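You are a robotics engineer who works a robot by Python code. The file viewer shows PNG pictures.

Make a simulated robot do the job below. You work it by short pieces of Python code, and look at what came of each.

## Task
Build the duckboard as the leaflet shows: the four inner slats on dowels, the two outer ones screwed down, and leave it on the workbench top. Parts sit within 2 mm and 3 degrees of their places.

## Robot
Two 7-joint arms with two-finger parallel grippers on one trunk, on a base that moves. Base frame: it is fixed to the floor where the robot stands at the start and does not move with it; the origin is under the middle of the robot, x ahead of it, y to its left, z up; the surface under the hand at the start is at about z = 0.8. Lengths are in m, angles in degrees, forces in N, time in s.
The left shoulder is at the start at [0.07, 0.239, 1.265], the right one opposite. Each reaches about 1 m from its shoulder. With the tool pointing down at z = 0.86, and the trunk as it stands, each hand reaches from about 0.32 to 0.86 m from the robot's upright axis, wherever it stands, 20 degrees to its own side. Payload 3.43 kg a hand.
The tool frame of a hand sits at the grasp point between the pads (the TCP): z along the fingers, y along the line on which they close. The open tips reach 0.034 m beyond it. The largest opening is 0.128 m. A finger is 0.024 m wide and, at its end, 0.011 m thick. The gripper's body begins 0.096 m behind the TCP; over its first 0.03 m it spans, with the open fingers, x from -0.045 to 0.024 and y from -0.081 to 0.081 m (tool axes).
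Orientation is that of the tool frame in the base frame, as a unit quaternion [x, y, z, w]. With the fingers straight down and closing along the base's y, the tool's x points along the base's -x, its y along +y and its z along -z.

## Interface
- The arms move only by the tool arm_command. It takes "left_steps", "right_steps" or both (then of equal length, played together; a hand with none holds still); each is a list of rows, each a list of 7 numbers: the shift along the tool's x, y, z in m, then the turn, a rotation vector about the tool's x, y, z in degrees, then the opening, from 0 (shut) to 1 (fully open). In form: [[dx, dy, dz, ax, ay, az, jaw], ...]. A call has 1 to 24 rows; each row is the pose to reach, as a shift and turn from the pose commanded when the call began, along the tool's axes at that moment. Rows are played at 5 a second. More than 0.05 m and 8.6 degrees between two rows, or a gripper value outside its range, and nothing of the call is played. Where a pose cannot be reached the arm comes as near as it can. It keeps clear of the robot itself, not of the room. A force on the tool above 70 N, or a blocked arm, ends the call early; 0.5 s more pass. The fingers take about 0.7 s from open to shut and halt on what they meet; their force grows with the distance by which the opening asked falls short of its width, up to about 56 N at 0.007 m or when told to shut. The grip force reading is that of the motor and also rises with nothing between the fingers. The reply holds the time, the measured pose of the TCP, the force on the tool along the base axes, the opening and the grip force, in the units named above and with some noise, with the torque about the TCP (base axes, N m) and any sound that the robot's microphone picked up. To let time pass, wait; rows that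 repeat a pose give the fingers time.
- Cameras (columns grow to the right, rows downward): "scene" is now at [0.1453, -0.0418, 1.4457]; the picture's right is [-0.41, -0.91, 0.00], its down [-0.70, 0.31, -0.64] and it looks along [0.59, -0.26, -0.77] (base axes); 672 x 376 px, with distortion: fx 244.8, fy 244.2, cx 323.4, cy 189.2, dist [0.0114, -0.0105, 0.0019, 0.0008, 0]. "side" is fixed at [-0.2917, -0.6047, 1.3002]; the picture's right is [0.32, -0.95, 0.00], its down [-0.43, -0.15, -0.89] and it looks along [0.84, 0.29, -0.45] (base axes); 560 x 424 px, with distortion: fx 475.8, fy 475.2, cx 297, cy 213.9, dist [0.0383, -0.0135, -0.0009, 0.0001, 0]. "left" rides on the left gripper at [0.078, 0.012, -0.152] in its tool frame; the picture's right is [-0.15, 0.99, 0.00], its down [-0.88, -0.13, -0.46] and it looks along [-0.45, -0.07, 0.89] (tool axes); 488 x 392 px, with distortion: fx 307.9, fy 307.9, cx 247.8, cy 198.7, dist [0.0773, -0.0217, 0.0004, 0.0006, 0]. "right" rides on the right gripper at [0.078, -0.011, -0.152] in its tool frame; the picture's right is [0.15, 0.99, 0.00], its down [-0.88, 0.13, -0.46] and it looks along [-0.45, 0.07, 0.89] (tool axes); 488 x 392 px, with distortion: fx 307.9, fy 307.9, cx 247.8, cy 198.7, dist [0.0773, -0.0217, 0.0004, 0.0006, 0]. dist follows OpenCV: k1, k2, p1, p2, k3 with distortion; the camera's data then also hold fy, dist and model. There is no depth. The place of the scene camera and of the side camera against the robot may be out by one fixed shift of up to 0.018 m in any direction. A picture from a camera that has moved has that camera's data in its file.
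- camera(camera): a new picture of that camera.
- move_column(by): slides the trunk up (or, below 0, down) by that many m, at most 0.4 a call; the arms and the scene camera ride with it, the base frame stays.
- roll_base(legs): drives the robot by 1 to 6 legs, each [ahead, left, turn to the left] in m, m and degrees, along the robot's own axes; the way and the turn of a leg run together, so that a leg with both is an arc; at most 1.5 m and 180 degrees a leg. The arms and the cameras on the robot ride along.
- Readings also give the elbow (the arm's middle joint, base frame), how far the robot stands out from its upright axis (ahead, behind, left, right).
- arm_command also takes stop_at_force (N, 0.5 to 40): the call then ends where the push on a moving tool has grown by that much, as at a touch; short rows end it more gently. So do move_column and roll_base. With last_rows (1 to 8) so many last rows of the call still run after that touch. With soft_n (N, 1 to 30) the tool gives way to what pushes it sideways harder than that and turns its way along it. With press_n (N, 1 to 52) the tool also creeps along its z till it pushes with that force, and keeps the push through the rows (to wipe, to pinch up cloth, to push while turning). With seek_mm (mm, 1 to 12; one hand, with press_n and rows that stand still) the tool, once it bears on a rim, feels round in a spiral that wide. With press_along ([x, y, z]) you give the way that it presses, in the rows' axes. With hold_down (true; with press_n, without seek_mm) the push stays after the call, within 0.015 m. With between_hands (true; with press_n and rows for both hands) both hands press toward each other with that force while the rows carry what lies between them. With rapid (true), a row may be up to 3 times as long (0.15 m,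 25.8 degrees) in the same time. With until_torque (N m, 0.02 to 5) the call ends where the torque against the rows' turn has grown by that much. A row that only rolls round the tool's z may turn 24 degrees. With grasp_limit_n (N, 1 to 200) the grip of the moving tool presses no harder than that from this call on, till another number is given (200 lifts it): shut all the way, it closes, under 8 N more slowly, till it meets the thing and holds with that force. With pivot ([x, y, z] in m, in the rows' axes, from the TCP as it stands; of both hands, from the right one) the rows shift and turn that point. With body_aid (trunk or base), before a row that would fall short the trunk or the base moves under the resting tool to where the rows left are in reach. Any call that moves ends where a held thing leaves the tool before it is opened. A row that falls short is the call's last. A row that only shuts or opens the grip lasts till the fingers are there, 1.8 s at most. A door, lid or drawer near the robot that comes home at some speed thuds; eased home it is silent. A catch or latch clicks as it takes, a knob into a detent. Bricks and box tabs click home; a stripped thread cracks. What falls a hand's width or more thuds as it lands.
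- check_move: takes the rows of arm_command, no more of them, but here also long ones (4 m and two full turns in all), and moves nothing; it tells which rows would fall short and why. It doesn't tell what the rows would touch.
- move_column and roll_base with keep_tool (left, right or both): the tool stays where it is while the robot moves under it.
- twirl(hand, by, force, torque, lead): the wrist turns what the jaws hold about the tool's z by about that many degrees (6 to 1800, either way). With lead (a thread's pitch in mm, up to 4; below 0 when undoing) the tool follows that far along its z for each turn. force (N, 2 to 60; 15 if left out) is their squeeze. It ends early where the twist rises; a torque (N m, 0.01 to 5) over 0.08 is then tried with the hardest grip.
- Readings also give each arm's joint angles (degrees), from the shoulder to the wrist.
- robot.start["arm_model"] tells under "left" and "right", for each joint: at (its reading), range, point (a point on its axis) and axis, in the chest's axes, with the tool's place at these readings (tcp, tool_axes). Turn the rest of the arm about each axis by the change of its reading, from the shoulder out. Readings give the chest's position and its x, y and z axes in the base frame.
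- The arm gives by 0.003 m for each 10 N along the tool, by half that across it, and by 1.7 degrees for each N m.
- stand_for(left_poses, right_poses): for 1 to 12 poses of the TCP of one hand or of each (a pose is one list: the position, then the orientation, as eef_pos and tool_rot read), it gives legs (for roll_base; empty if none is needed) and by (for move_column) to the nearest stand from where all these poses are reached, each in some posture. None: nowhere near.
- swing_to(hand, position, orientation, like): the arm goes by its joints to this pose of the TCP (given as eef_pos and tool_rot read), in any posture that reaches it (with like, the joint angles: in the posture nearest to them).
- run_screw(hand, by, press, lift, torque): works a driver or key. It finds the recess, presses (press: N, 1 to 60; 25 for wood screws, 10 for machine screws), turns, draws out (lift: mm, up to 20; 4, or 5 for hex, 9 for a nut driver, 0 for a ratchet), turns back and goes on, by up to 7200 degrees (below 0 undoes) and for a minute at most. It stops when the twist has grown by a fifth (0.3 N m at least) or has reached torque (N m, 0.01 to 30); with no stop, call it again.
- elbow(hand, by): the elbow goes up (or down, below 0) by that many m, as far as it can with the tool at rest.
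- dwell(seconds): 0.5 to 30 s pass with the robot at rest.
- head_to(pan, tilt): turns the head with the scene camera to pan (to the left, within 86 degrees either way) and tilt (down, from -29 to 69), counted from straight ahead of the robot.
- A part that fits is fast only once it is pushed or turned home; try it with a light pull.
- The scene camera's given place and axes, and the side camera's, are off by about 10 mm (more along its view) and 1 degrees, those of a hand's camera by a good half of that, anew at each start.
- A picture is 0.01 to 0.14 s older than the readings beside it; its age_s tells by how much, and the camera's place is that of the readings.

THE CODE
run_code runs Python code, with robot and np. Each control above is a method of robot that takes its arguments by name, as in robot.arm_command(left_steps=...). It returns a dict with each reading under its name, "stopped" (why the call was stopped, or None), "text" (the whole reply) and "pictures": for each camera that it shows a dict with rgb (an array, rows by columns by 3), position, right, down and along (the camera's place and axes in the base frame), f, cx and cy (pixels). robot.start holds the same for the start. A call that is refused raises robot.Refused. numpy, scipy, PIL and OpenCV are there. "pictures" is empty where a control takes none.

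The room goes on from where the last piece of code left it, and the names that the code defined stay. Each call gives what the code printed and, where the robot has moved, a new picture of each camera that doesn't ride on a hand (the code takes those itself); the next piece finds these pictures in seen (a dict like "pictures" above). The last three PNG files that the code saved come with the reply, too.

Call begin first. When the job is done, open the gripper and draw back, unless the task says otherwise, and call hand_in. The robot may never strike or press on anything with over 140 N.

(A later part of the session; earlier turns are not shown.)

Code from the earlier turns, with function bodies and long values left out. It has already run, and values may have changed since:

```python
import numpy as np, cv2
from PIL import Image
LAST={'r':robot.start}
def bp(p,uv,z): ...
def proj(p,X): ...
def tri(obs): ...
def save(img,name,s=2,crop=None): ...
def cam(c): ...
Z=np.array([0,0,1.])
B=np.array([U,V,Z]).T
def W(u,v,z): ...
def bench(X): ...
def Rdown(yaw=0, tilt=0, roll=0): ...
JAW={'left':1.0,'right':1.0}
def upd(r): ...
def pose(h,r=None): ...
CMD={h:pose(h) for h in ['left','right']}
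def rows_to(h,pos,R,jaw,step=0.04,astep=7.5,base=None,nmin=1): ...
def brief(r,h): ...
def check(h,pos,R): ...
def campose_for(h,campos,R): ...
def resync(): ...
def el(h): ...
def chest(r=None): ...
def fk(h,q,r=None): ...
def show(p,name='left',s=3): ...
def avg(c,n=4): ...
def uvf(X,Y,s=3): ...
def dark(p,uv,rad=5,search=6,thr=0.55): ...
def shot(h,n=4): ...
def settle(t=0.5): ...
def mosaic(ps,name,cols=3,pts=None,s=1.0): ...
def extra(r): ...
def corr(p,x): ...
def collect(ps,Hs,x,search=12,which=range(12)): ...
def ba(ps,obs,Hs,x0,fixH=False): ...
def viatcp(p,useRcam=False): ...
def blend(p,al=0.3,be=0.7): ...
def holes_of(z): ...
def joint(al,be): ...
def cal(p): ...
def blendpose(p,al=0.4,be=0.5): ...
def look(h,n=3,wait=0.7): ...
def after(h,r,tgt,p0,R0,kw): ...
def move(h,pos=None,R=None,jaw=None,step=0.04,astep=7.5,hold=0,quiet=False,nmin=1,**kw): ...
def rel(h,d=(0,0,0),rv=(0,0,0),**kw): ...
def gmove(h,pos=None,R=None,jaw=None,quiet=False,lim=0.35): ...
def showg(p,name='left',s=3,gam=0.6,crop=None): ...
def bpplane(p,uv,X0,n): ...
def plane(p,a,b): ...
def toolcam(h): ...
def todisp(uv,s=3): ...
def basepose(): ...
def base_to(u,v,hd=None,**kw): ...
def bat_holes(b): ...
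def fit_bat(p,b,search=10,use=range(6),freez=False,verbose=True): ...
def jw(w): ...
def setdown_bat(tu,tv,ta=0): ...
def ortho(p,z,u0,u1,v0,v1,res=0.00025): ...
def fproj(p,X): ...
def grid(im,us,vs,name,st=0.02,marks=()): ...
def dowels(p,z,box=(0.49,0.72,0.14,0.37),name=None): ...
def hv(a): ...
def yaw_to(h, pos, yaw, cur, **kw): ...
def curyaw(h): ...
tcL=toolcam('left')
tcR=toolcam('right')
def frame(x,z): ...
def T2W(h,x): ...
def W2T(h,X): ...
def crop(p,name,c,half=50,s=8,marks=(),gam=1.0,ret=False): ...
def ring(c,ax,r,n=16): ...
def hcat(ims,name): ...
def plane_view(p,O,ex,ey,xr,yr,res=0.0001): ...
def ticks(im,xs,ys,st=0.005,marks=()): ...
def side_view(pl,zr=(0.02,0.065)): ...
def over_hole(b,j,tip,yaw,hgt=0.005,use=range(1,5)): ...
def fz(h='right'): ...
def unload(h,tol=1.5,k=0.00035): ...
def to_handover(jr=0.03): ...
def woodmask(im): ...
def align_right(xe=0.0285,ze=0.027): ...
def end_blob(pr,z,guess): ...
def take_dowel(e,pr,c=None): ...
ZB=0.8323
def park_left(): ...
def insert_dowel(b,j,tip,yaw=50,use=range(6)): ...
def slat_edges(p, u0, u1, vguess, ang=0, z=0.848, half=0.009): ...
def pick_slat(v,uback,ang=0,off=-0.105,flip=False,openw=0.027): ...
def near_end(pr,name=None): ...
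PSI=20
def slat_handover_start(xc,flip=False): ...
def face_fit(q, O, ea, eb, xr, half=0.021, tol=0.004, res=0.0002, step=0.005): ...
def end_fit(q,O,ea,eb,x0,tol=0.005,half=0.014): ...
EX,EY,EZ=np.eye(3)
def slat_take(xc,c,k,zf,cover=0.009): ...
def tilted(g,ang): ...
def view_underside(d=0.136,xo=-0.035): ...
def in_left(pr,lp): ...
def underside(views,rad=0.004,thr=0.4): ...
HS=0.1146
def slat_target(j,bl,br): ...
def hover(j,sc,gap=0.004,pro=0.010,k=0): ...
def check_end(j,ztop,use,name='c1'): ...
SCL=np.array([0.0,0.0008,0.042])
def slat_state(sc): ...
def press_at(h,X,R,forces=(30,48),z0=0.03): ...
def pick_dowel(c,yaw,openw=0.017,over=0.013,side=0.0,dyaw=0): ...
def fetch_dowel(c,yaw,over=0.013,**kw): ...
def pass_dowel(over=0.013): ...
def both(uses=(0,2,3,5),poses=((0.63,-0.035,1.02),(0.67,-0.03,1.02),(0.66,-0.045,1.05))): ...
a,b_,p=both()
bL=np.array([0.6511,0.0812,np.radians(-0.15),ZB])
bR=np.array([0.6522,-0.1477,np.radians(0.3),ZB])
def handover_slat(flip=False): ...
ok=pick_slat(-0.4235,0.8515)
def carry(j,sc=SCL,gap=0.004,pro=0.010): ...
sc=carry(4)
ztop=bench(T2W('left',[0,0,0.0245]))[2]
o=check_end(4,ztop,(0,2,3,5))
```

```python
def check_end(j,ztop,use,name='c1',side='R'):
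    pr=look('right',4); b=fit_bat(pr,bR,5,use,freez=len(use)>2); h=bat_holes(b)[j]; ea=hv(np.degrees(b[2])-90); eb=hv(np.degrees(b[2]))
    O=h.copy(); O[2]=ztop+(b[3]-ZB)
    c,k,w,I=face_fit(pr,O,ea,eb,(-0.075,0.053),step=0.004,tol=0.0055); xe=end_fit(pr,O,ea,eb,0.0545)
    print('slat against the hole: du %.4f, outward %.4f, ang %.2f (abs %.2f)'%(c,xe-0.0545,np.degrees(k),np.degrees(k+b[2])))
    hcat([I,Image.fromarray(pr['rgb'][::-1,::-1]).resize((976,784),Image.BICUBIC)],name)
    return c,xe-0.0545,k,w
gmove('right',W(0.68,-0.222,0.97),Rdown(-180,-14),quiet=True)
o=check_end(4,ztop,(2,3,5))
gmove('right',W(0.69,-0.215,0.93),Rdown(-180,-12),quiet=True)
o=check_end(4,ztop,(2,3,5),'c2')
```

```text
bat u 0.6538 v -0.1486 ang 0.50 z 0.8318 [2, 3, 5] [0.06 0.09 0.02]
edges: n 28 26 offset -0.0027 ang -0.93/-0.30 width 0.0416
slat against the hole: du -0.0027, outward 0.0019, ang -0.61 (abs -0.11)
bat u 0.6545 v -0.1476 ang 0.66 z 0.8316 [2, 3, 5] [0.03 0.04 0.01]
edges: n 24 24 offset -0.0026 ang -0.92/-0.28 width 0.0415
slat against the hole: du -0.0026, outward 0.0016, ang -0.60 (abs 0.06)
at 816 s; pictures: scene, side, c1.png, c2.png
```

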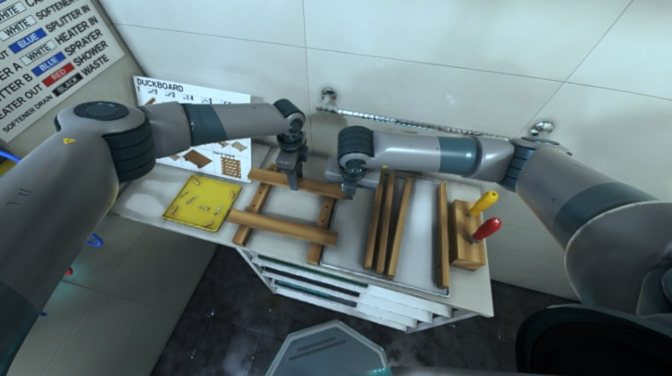

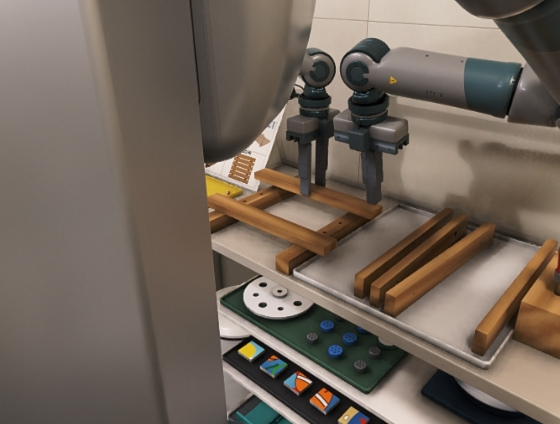

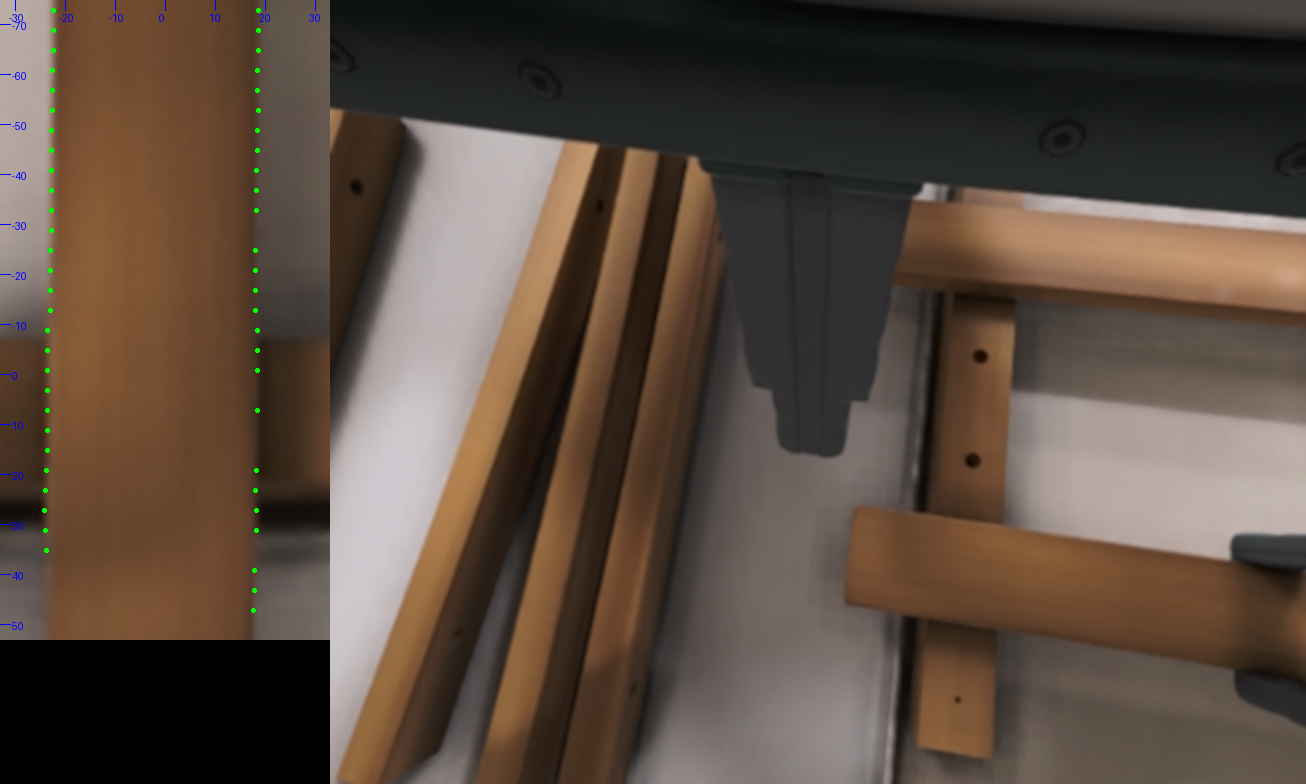

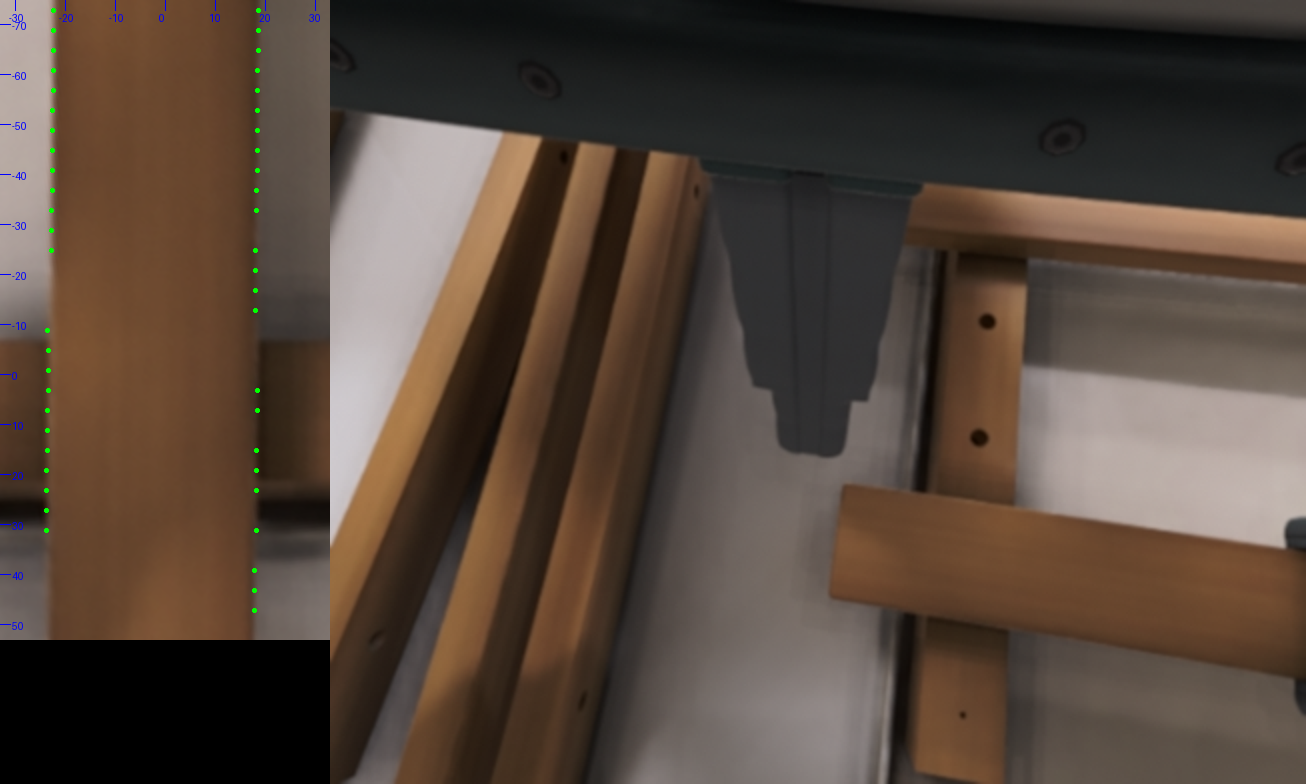

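```python
rel('left',(0.0021,0,0),(0,0,0.3),quiet=True)
gmove('right',W(0.665,-0.222,0.99),Rdown(-180,-8),quiet=True)
o=check_end(4,ztop,(0,2,3,5))
def line_edge(p,O,ea,eb,y0,xr,tol=0.003,step=0.004,res=0.0002):
    im,ys,xs=plane_view(p,O,eb,ea,(y0-tol-0.002,y0+tol+0.002),xr,res)
    g=cv2.GaussianBlur(im.astype(np.float32),(0,0),2); P=[]; n=int(step/res)
    for i in range(n//2,len(xs)-n//2,n):
        d=np.linalg.norm(np.gradient(g[i-n//2:i+n//2].mean(0),axis=0),axis=1); w=np.abs(ys-y0)<tol; k=d[w].argmax()
        if 0<k<w.sum()-1 and d[w][k]>1.5: P.append((xs[i],ys[w][k]))
    P=np.array(P); k,c=np.polyfit(P[:,0],P[:,1],1)
    for it in range(3):
        e=np.abs(P[:,1]-k*P[:,0]-c); m=e<max(0.00025,np.percentile(e,70)); k,c=np.polyfit(P[m,0],P[m,1],1)
    return round(c,4),round(np.degrees(k),2),int(m.sum())
pr=look('right',4); b=fit_bat(pr,bR,5,(0,2,3,5)); ea=hv(-90); eb=hv(0)
O=bat_holes(b)[1]+Z*0.0178; print('slat 1',line_edge(pr,O,ea,eb,-0.0208,(-0.17,-0.025)))
O=bat_holes(b)[4].copy(); O[2]=ztop; print('held',line_edge(pr,O,ea,eb,-0.0208,(-0.10,-0.02)),line_edge(pr,O,ea,eb,0.0208,(-0.10,-0.02)))
```

```text
bat u 0.6538 v -0.1484 ang 0.51 z 0.8324 [2, 3, 5] [0.08 0.11 0.03]
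edges: n 25 28 offset 0.0002 ang -0.51/0.30 width 0.0417
slat against the hole: du 0.0002, outward 0.0019, ang -0.11 (abs 0.40)
bat u 0.6537 v -0.1484 ang 0.51 z 0.8323 [2, 3, 5] [0.11 0.16 0.04]
slat 1 (np.float64(-0.0202), np.float64(0.05), 34)
held (np.float64(-0.0204), np.float64(0.41), 19) (np.float64(0.0207), np.float64(0.43), 19)
at 819 s; pictures: scene, side, c1.png
```

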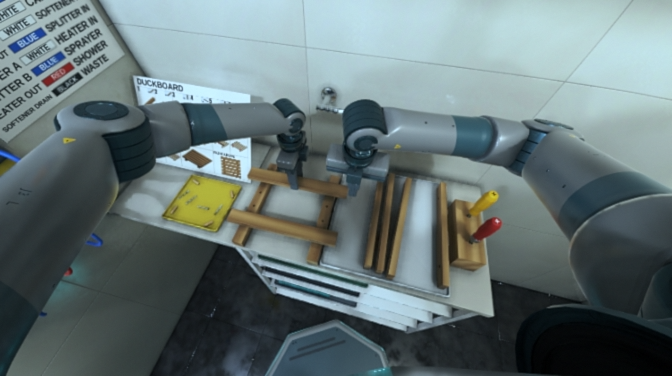

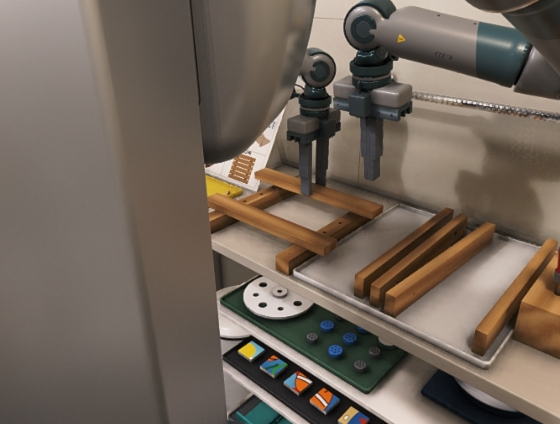

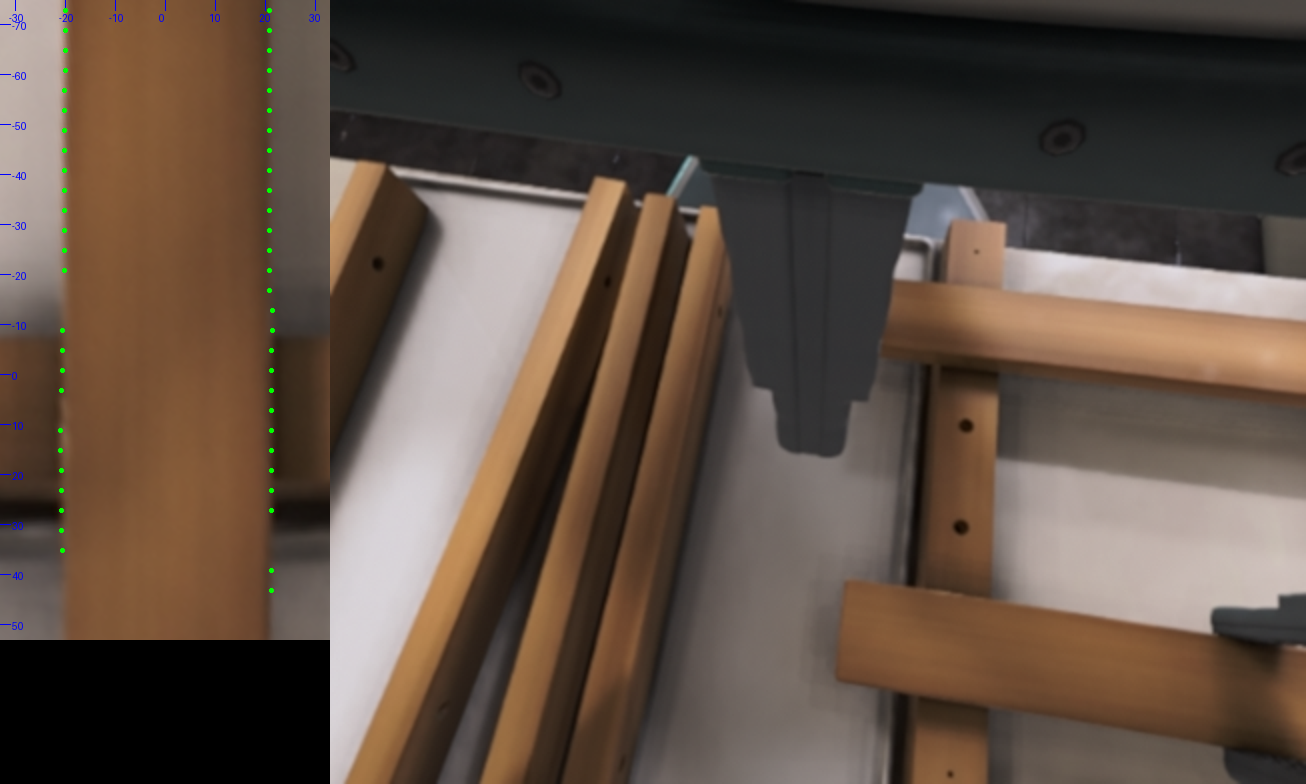

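```python
rel('left',(0.0003,0,0),(0,0,-0.18),quiet=True)
def lower_slat(sc):
    r=rel('left',(0,0,-0.013),step=0.0007,stop_at_force=5,quiet=True); slat_state(sc)
    for i in range(3):
        rel('left',(0,0,-0.0015),quiet=True,hold=2); slat_state(sc)
lower_slat(sc)
r=move('left',hold=7,press_n=20,quiet=True); slat_state(sc)
o=check_end(4,bench(T2W('left',[0,0,0.0245]))[2],(0,2,3,5))
```

```text
underside above batten: right 0.0096 left 0.0080 (array([ 0.1,  1. , -1.7]), array([-0.33, -0.03,  0.04]))
underside above batten: right 0.0094 left 0.0082 (array([-0.8, -0.2,  2.7]), array([-0.34, -0.01,  0.  ]))
underside above batten: right 0.0086 left 0.0088 (array([-2.3,  1. ,  4.8]), array([-0.38,  0.07, -0.02]))
underside above batten: right 0.0080 left 0.0092 (array([-2.4,  2.1,  7.4]), array([-0.32,  0.1 , -0.02]))
underside above batten: right 0.0080 left 0.0096 (array([-5.5,  2.1, 17.5]), array([-0.2,  0.2,  0. ]))
bat u 0.6538 v -0.1485 ang 0.49 z 0.8320 [2, 3, 5] [0.07 0.1  0.03]
edges: n 25 31 offset 0.0006 ang -0.53/0.37 width 0.0420
slat against the hole: du 0.0006, outward 0.0022, ang -0.08 (abs 0.40)
at 827 s; pictures: scene, side, c1.png
```

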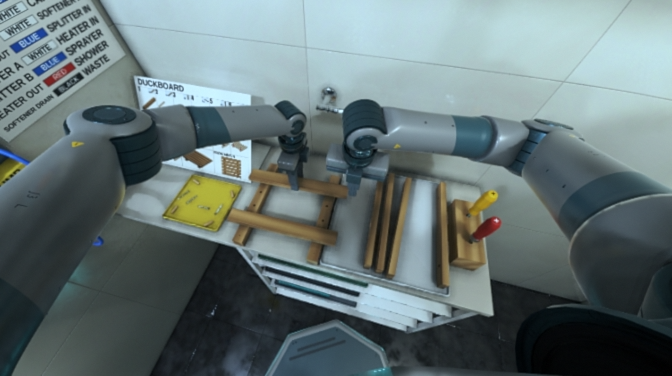

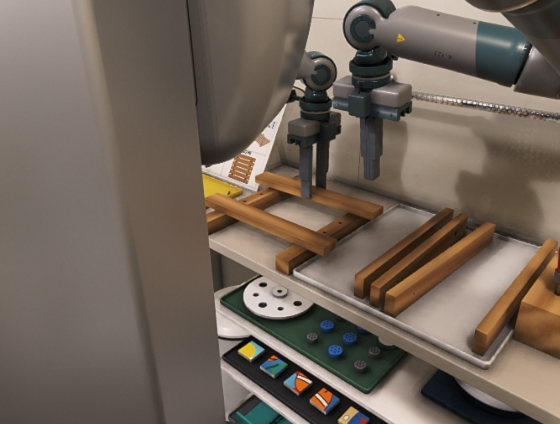

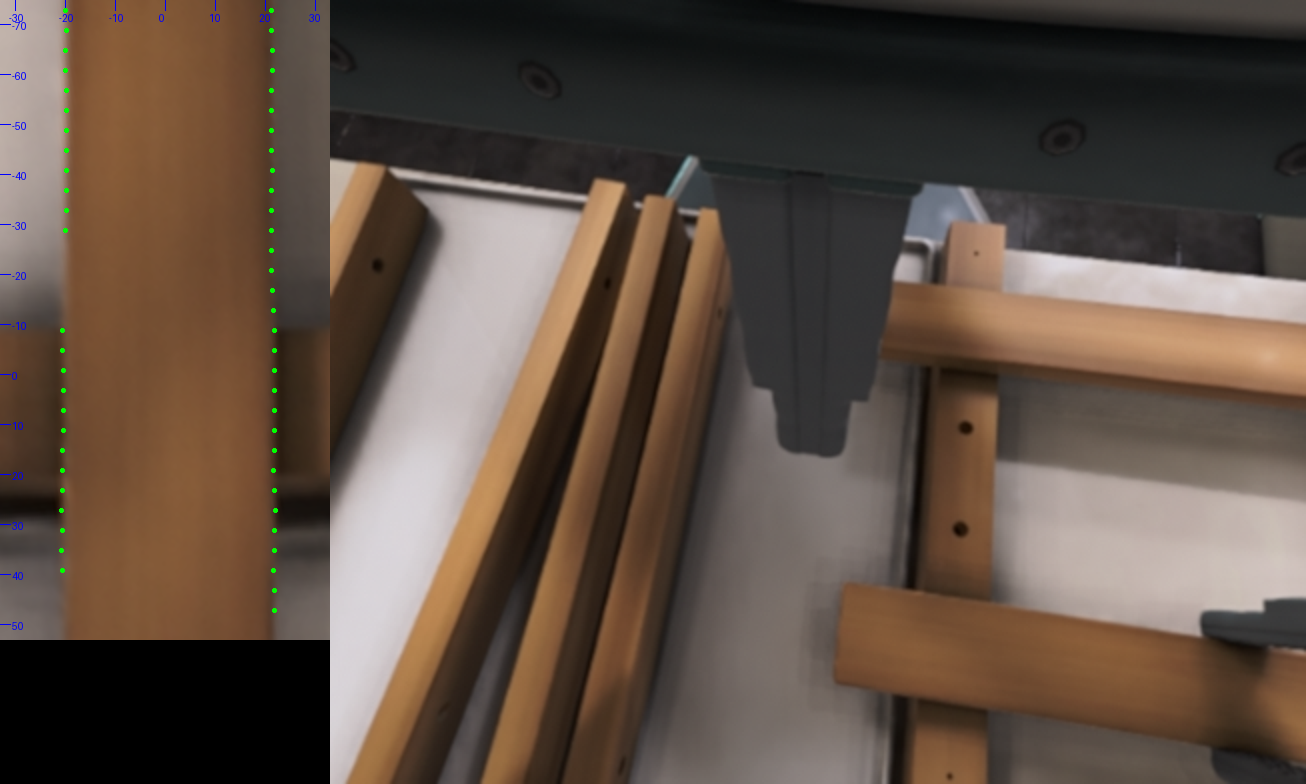

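```python
unload('left')
def wiggle(h,pts,press,**kw):
    R=CMD[h][1]; rows=[list(map(float,np.r_[R.inv().apply(B@np.array([p_[0],p_[1],0])),R.inv().apply(Z*(p_[2] if len(p_)>2 else 0)),JAW[h]])) for p_ in pts]
    r=upd(robot.arm_command(**{h+'_steps':rows},press_n=press,**kw)); CMD[h]=pose(h); return r
for dv in (0.0008,0.0008,-0.0008,-0.0008,-0.0008,-0.0008,-0.0008,0.0008,0.0008,0.0008):
    r=wiggle('left',[(0,dv)]*4,6); print(dv,bench(pose('left')[0]),end=' '); slat_state(sc)
```

```text
unloaded (array([-3. ,  1.8,  1.3]), array([-0.03,  0.02, -0.01])) [ 0.7322 -0.0333  0.8829]
0.0008 [ 0.7323 -0.0334  0.8829] underside above batten: right 0.0075 left 0.0097 (array([-2.8, -0.5,  4.6]), array([-0.01,  0.05,  0.  ]))
0.0008 [ 0.7323 -0.0334  0.8829] underside above batten: right 0.0075 left 0.0097 (array([-1.4, -1.2,  4.3]), array([0.01, 0.05, 0.03]))
-0.0008 [ 0.7323 -0.0334  0.8829] underside above batten: right 0.0075 left 0.0097 (array([-2.5, -0.3,  4.9]), array([-0.05,  0.01, -0.03]))
-0.0008 [ 0.7324 -0.0333  0.8829] underside above batten: right 0.0075 left 0.0097 (array([-2.5,  0.2,  4.2]), array([-0.02,  0.06, -0.01]))
-0.0008 [ 0.7323 -0.0334  0.8829] underside above batten: right 0.0073 left 0.0099 (array([-1.5,  1.1,  3.6]), array([-0.03, -0.02, -0.05]))
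-0.0008 [ 0.7323 -0.0335  0.8829] underside above batten: right 0.0073 left 0.0099 (array([-1.4,  3. ,  5.7]), array([-0.03, -0.01, -0.05]))
-0.0008 [ 0.733  -0.0328  0.8822] underside above batten: right 0.0066 left 0.0092 (array([-1.2,  3.8,  5.2]), array([-0.04,  0.05, -0.08]))
0.0008 [ 0.7329 -0.0329  0.8822] underside above batten: right 0.0066 left 0.0092 (array([-0.4,  1.9,  5.1]), array([-0.04,  0.03, -0.07]))
0.0008 [ 0.7329 -0.0329  0.8822] underside above batten: right 0.0066 left 0.0092 (array([-0.9,  1.8,  4.4]), array([-0.02,  0.01, -0.04]))
0.0008 [ 0.733  -0.0328  0.8822] underside above batten: right 0.0068 left 0.0090 (array([-1.8, -0.5,  4.5]), array([-0.02,  0.01,  0.01]))
at 841 s; pictures: scene, side
```

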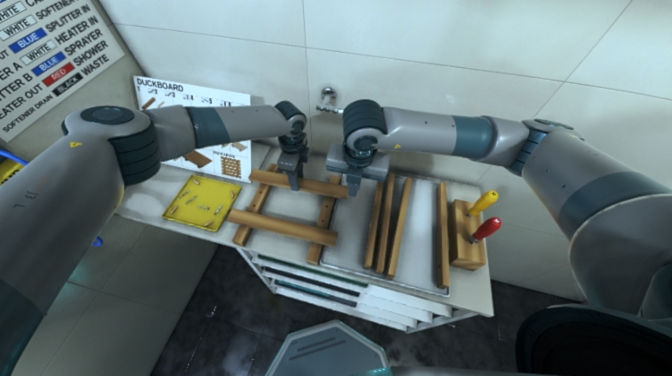

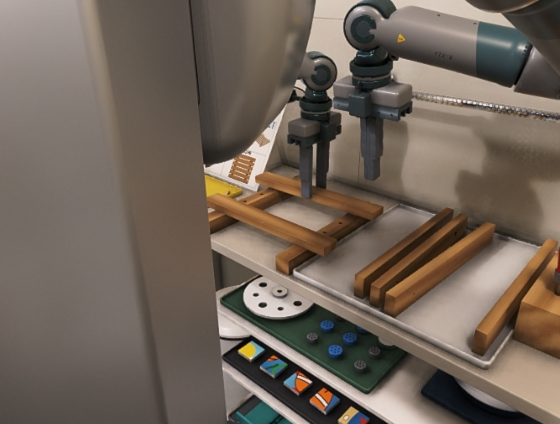

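```python
unload('left',tol=1.0)
move('left',jaw=jw(0.052),hold=2,quiet=True); rel('left',(0,0,0.04),step=0.01,quiet=True)
move('left',jaw=0,hold=1,quiet=True)
gmove('left',W(0.72,0.0,0.97),Rdown(-90,0),quiet=True)
gmove('left',W(0.72,0.045,0.97),Rdown(-90,-15))
pl=look('left',4); show(pl,'c1',3)
def check_left(pl,j,ztop,use,name='c2'):
    b=fit_bat(pl,bL,5,use,freez=len(use)>2); h=bat_holes(b)[j]; ea=hv(np.degrees(b[2])+90); eb=hv(np.degrees(b[2]))
    O=h.copy(); O[2]=ztop+(b[3]-ZB)
    c,k,w,I=face_fit(pl,O,ea,eb,(-0.03,0.053),step=0.003,tol=0.0055); xe=end_fit(pl,O,ea,eb,0.0545)
    print('slat against the hole: du %.4f, outward %.4f, ang %.2f (abs %.2f)'%(c,xe-0.0545,-np.degrees(k),np.degrees(-k+b[2])))
    I.save(name+'.png'); return c,xe-0.0545
o=check_left(pl,4,ZB+0.0277,(2,3,5))
o=check_end(4,ZB+0.0245,(0,2,3,5),'c3')
```

```text
unloaded (array([ 0.4,  1.4, -1. ]), array([ 0.34, -0.  ,  0.14])) [ 0.7325 -0.0328  0.8817]
t=850.6 left uvz=[0.7212 0.0455 0.9696] F=[0.4 0.2 1. ] T=[ 0.    0.01 -0.02] w=0.0001 g=40.3 stop=None
  elbow [0.4577 0.1624 1.3242] [86.4, 4.8, -111.5, 74.6, 80.9, -77.4, -46.5]
bat u 0.6512 v 0.0810 ang -0.24 z 0.8319 [2, 3, 5] [0.05 0.07 0.02]
edges: n 22 20 offset 0.0001 ang 0.06/-1.50 width 0.0407
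slat against the hole: du 0.0001, outward -0.0006, ang 0.72 (abs 0.48)
bat u 0.6546 v -0.1484 ang 0.42 z 0.8319 [2, 3, 5] [0.07 0.11 0.03]
edges: n 27 26 offset -0.0004 ang -0.68/0.17 width 0.0421
slat against the hole: du -0.0004, outward 0.0018, ang -0.26 (abs 0.16)
at 852 s; pictures: scene, side, c1.png, c2.png, c3.png
```

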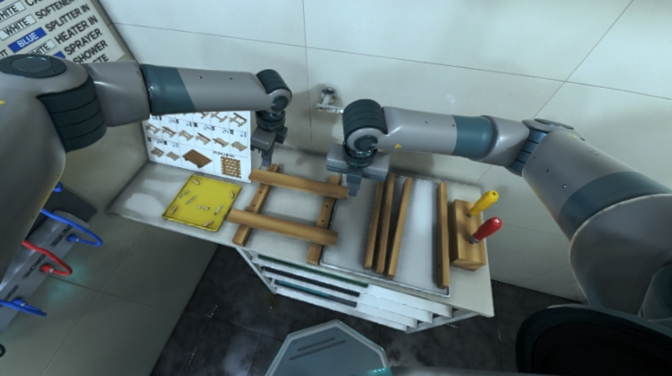

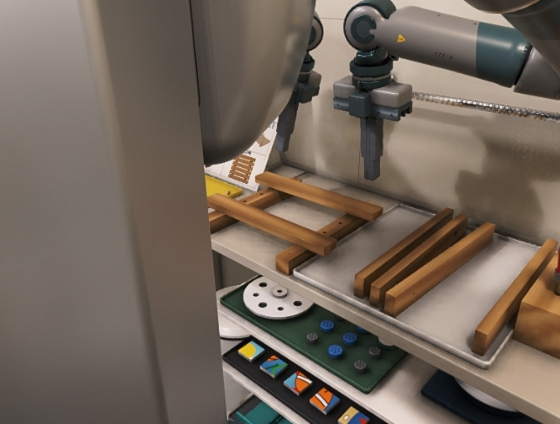

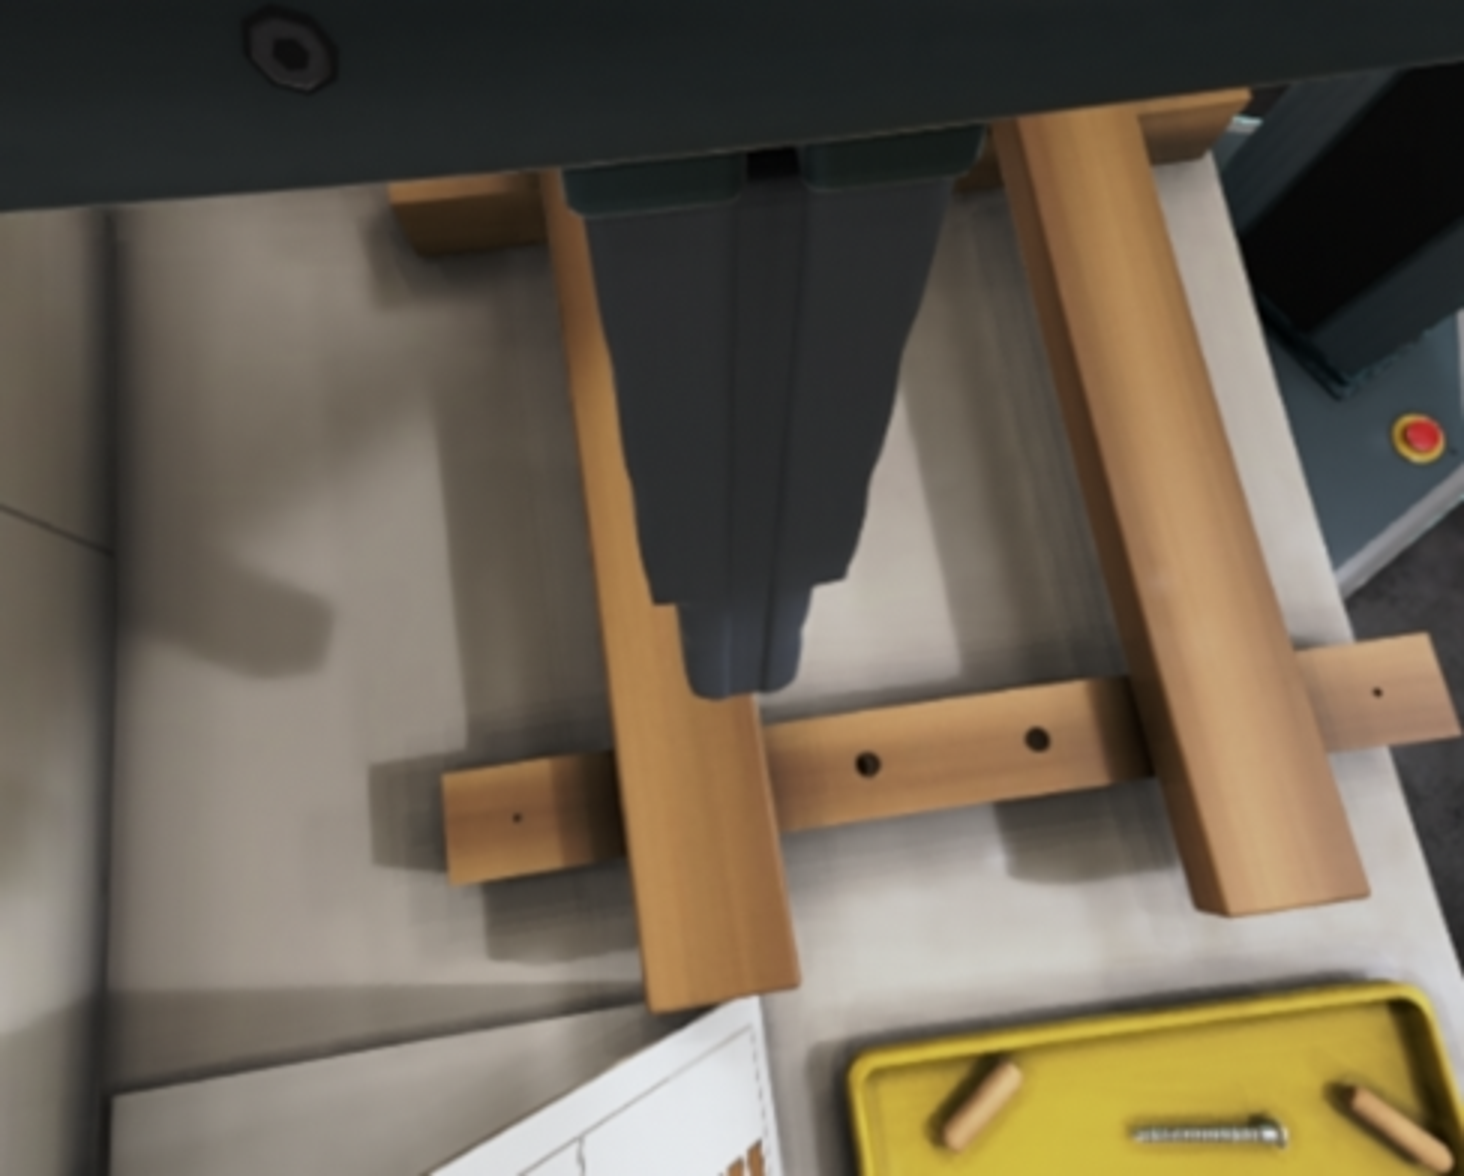

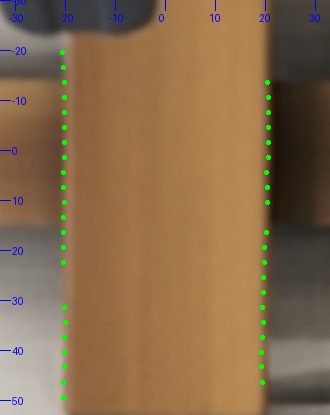

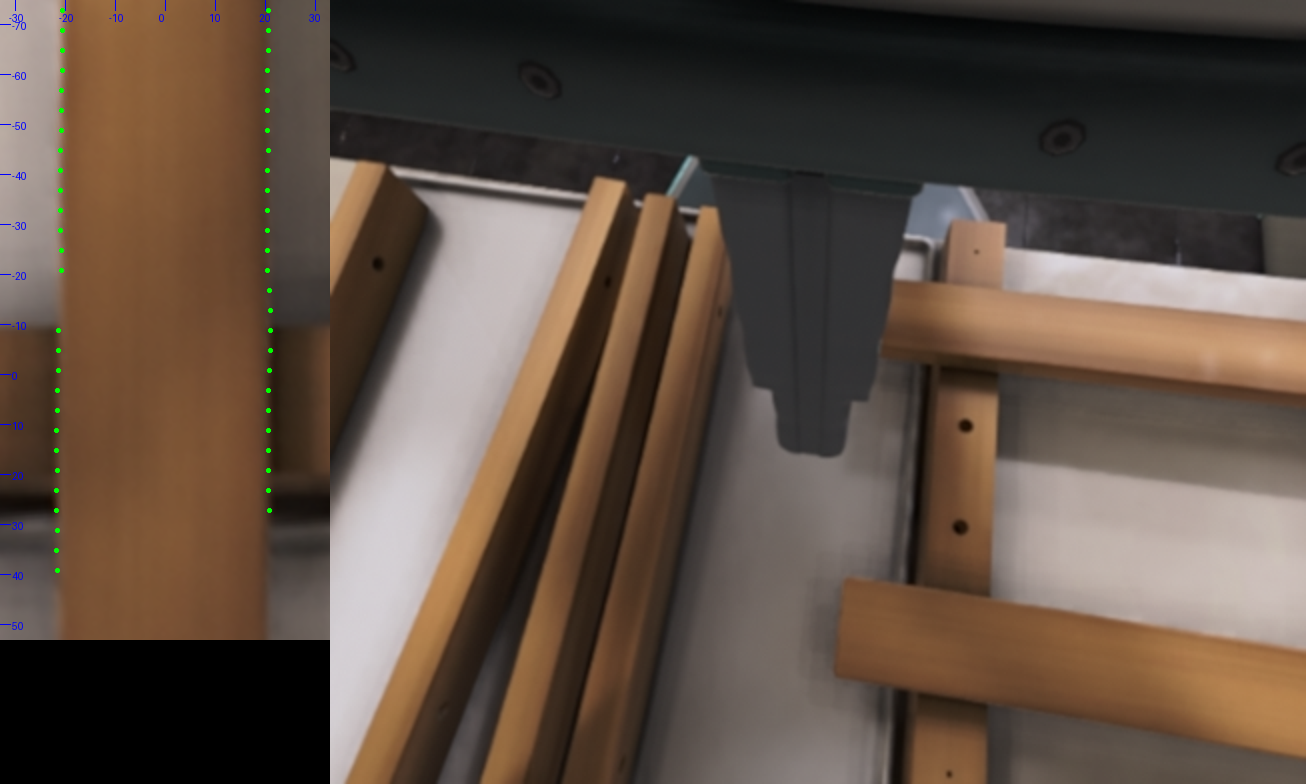

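```python
def ends(p,b0,use,sgn,items):
    b=fit_bat(p,b0,5,use,freez=len(use)>2); out=[]
    for j,zt in items:
        h=bat_holes(b)[j]; ea=hv(np.degrees(b[2])+90*sgn); eb=hv(np.degrees(b[2])); O=h+Z*zt
        out.append((j,round(end_fit(p,O,ea,eb,0.055,tol=0.004),4)))
    print(out); return b
for ps in [(0.655,0.045,0.99),(0.655,0.06,0.95)]:
    gmove('left',W(*ps),Rdown(-90,-15),quiet=True)
    pl=look('left',4); ends(pl,bL,(0,2,3,5),1,[(1,0.0177),(4,0.0277)])
show(pl,'c1',2)
gmove('left',W(0.60,0.18,0.98),Rdown(-30,0),quiet=True)
yaw_to('right',W(0.72,-0.225,0.99),0,curyaw('right'))
pr=look('right',4); ends(pr,bR,(0,2,3,5),-1,[(1,0.0177),(4,0.0245)])
gmove('right',W(0.68,-0.225,1.02),Rdown(0,-12),quiet=True)
pr=look('right',4); ends(pr,bR,(0,2,3,5),-1,[(1,0.0177),(4,0.0245)]); show(pr,'c2',2)
save(cam('side'),'c3',6,(230,160,400,240))
```

```text
bat u 0.6517 v 0.0802 ang -0.10 z 0.8319 [0, 2, 3, 5] [0.08 0.14 0.05 0.06]
[(1, np.float64(0.0548)), (4, np.float64(0.0555))]
bat u 0.6504 v 0.0805 ang -0.14 z 0.8317 [0, 2, 3, 5] [0.15 0.22 0.18 0.11]
[(1, np.float64(0.0547)), (4, np.float64(0.0537))]
t=866.3 right uvz=[ 0.7198 -0.2255  0.9893] F=[0.6 0.  0.4] T=[-0.01  0.02  0.01] w=0.0000 g=40.0 stop=None
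  elbow [ 0.7347 -0.5623  1.2645] [71.8, 45.6, -87.6, 113.7, -106.0, 85.3, -81.3]
bat u 0.6530 v -0.1483 ang 0.34 z 0.8318 [2, 3] [0. 0.]
[(1, np.float64(0.051)), (4, np.float64(0.0547))]
bat u 0.6534 v -0.1488 ang 0.28 z 0.8330 [0, 2, 3] [0.01 0.05 0.03]
[(1, np.float64(0.0559)), (4, np.float64(0.051))]
at 869 s; pictures: scene, side, c1.png, c2.png, c3.png
```

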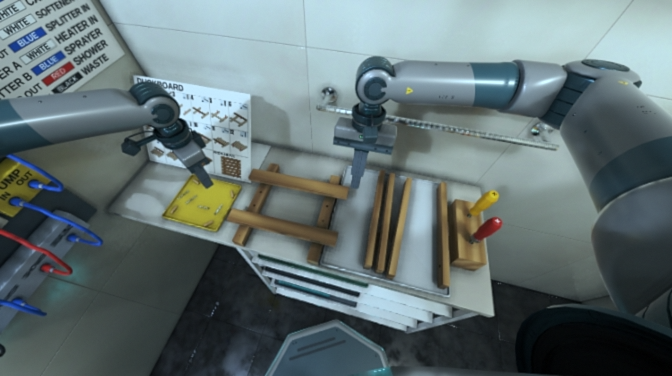

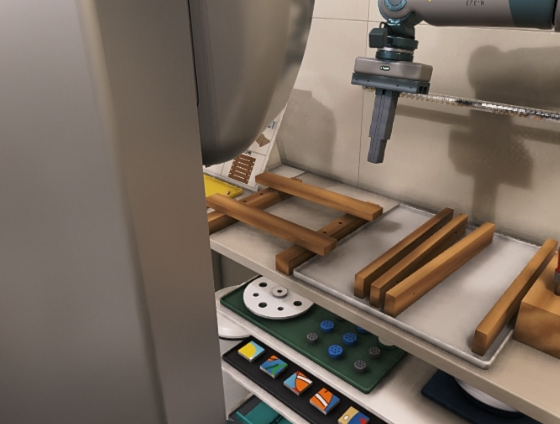

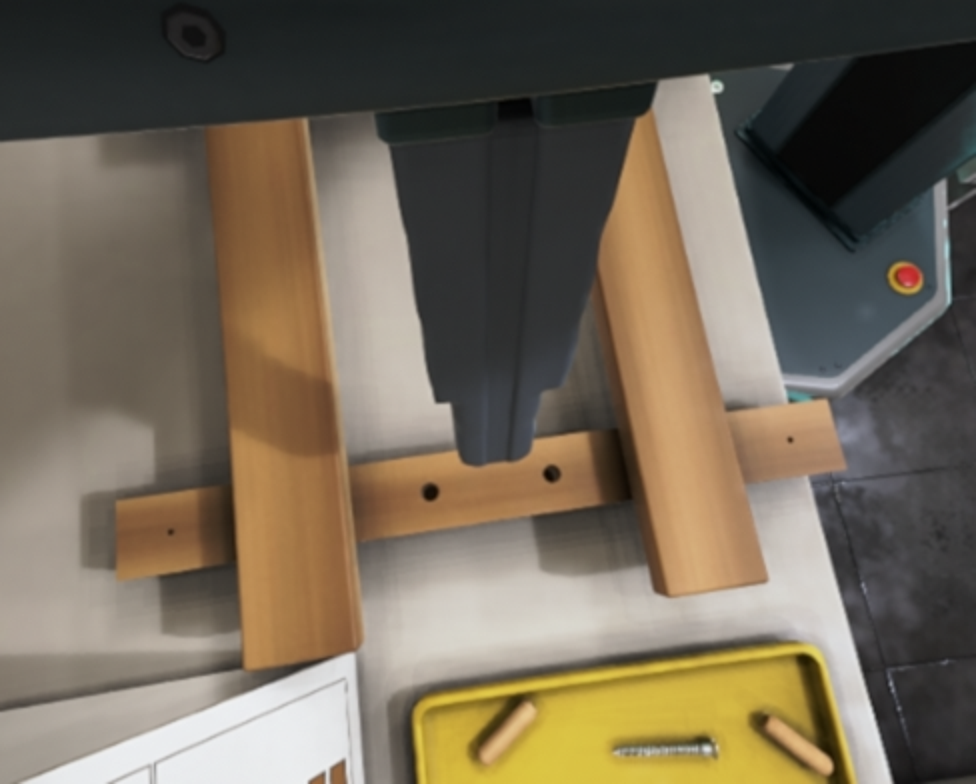

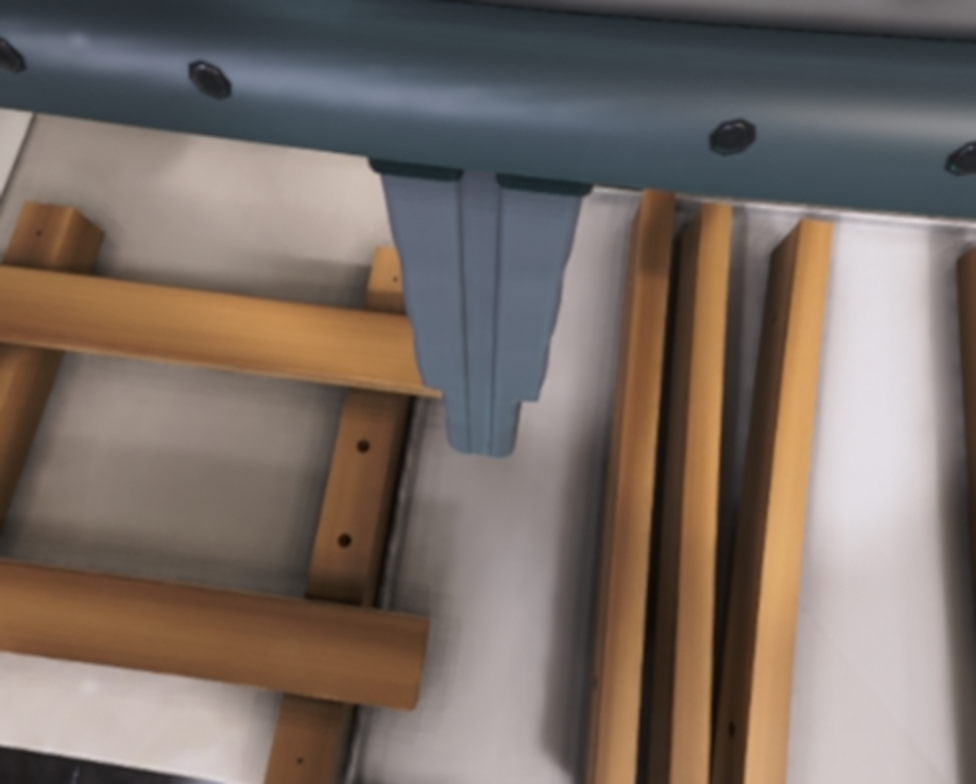

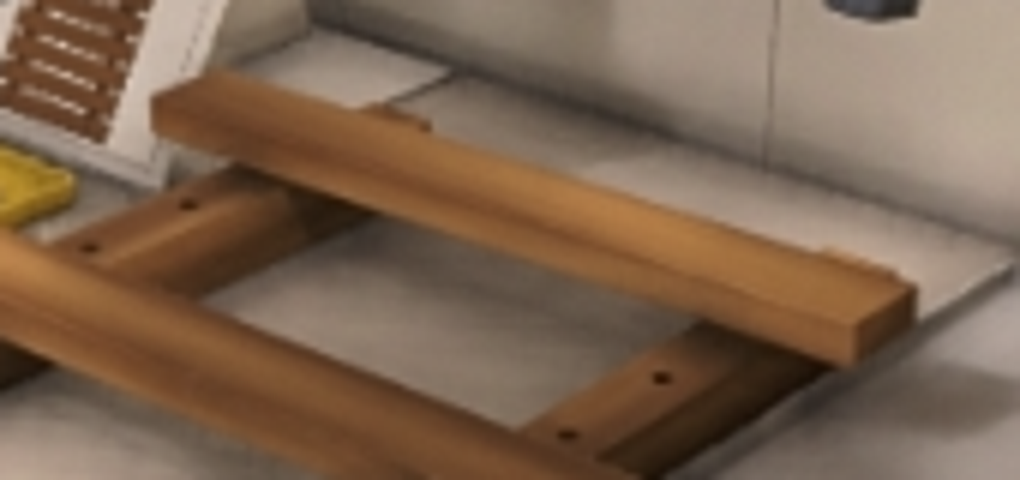

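```python
bL=np.array([0.6512,0.0807,np.radians(-0.15),ZB]); bR=np.array([0.6532,-0.1484,np.radians(0.35),ZB])
gmove('right',W(0.64,-0.26,1.0),Rdown(30,0),quiet=True)
X=bat_holes(bL)[4]
gmove('left',X+Z*0.09,Rdown(-30,0),jaw=0)
look('left',n=1); move('left',X+Z*(0.034+0.034),quiet=True)
r=rel('left',(0,0,-0.014),step=0.0008,stop_at_force=2.5,quiet=True); print('top',bench(CMD['left'][0])[2]-0.034-ZB)
for f in (6,12,18):
    r=move('left',hold=6,press_n=f,quiet=True); print(f,'top',round(bench(pose('left')[0])[2]-0.034-ZB,4),fz('left'))
    if bench(pose('left')[0])[2]-0.034-ZB<0.0235: break
```

```text
t=873.9 left uvz=[0.73   0.0816 0.9229] F=[ 0.5  0.  -0.5] T=[-0.03 -0.03 -0.01] w=0.0001 g=40.6 stop=None
  elbow [0.428  0.1889 1.2789] [79.4, 9.9, -105.4, 64.5, 87.2, -70.0, -3.5]
top 0.023499999999999965
6 top 0.0233 (array([-1.3, -0.5,  5.8]), array([-0.08, -0.02, -0.01]))
at 881 s; pictures: scene, side
```

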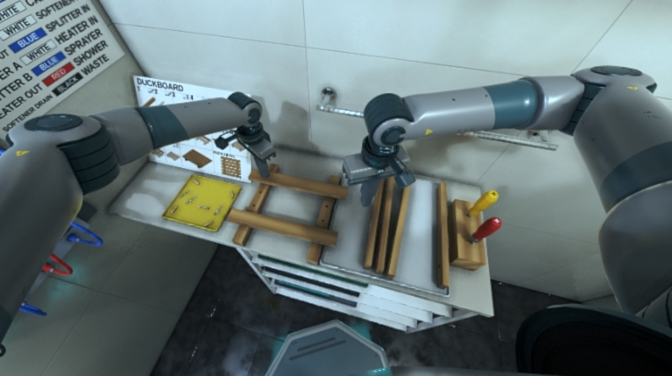

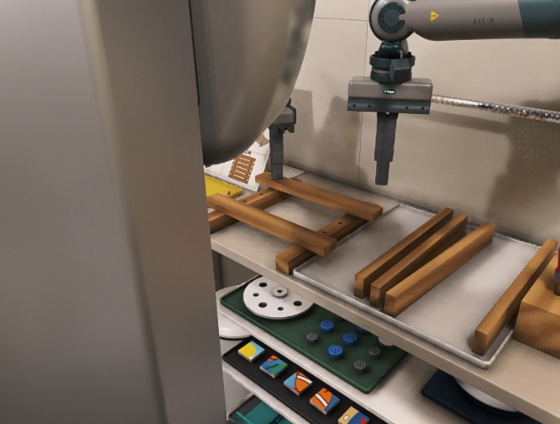

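```python
unload('left'); rel('left',(0,0,0.03),quiet=True)
gmove('left',W(0.66,0.17,0.96),Rdown(-10,0),quiet=True)
def touch(h,X,R,z0=0.034):
    X=np.array(X); X[2]=ZB+0.034+z0
    assert gmove(h,X+Z*0.02,R,jaw=0,quiet=True); look(h,n=1); move(h,X,R,quiet=True)
    r=rel(h,(0,0,-0.02),step=0.001,stop_at_force=2.5,quiet=True); t=bench(CMD[h][0])[2]-0.034-ZB; print(h,'top',round(t,4)); return t
def push(h,forces):
    out=[]
    for f in forces:
        r=move(h,hold=7,press_n=f,quiet=True); out.append(float(round(bench(pose(h)[0])[2]-0.034-ZB,4)))
    print(h,forces,out,fz(h)); return out
t=touch('right',bat_holes(bR)[4],Rdown(10,0))
o=push('right',(8,14)); unload('right')
```

```text
unloaded (array([0.5, 1.1, 0.6]), array([ 0.03, -0.01,  0.02])) [0.7319 0.0795 0.8896]
right top 0.0238
right (8, 14) [0.0214, 0.02] (array([-1.2, -3.7, 13.7]), array([-0.  ,  0.05, -0.02]))
unloaded (array([ 0.3, -0.1,  0.8]), array([ 0.  ,  0.  , -0.03])) [ 0.7347 -0.1461  0.8865]
at 897 s; pictures: scene, side
```

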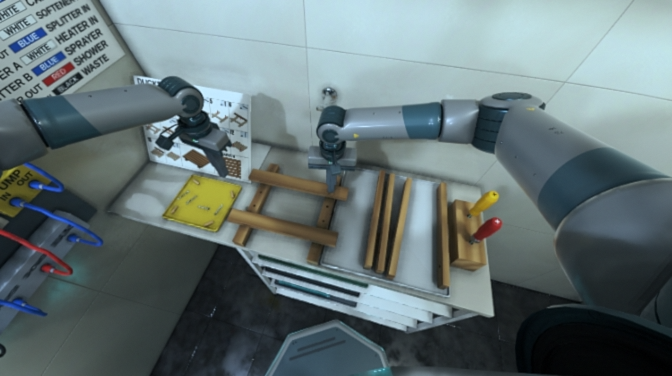

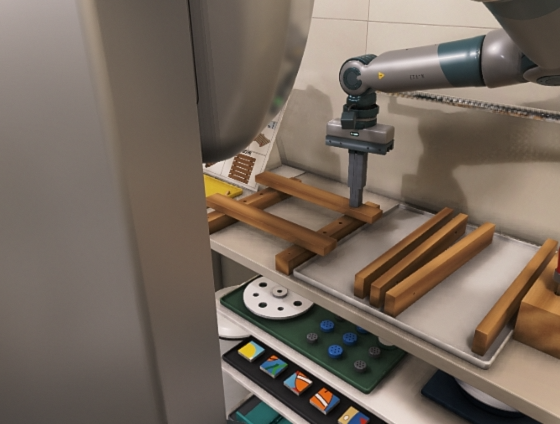

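```python
rel('right',(0,0,0.04),quiet=True); gmove('right',W(0.68,-0.22,0.96),Rdown(10,0),quiet=True)
t=touch('left',bat_holes(bL)[4],Rdown(-30,0),0.029); push('left',(15,30,44)); unload('left'); rel('left',(0,0,0.04),quiet=True)
gmove('left',W(0.62,0.2,0.96),Rdown(10,0),quiet=True)
t=touch('right',bat_holes(bR)[4],Rdown(10,0),0.026); push('right',(30,44)); unload('right'); rel('right',(0,0,0.04),quiet=True)
gmove('left',W(0.58,0.30,0.98),Rdown(30,0),quiet=True)
a,b_,p=both(); show(p,'c1',3)
```

```text
left top 0.0222
left (15, 30, 44) [0.0201, 0.0172, 0.0171] (array([-10.6,   2.9,  45.3]), array([-0.17,  0.41,  0.  ]))
unloaded (array([0. , 1.2, 0.5]), array([ 0.04,  0.04, -0.03])) [0.7303 0.0803 0.8837]
right top 0.0206
right (30, 44) [0.018, 0.018] (array([ -4.2, -10. ,  44.3]), array([-0.26,  0.23,  0.02]))
unloaded (array([-0.2,  0. ,  0.9]), array([ 0.  , -0.03, -0.01])) [ 0.7328 -0.1475  0.8843]
bat u 0.6514 v 0.0807 ang -0.05 z 0.8323 [0, 2, 3] [0.08 0.08 0.09]
bat u 0.6516 v -0.1492 ang 0.09 z 0.8323 [2, 3] [0.07 0.08]
bat u 0.6515 v 0.0817 ang -0.04 z 0.8323 [2, 3] [0.06 0.07]
bat u 0.6521 v -0.1484 ang 0.15 z 0.8323 [2, 3] [0.08 0.09]
bat u 0.6514 v 0.0812 ang -0.11 z 0.8323 [0, 2, 3] [0.03 0.05 0.01]
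bat u 0.6515 v -0.1484 ang -0.03 z 0.8323 [2, 3] [0.13 0.15]
spacing [np.float64(0.2302), np.float64(0.23), np.float64(0.2299), np.float64(0.2298), np.float64(0.2296), np.float64(0.2295)]
at 939 s; pictures: scene, side, c1.png
```

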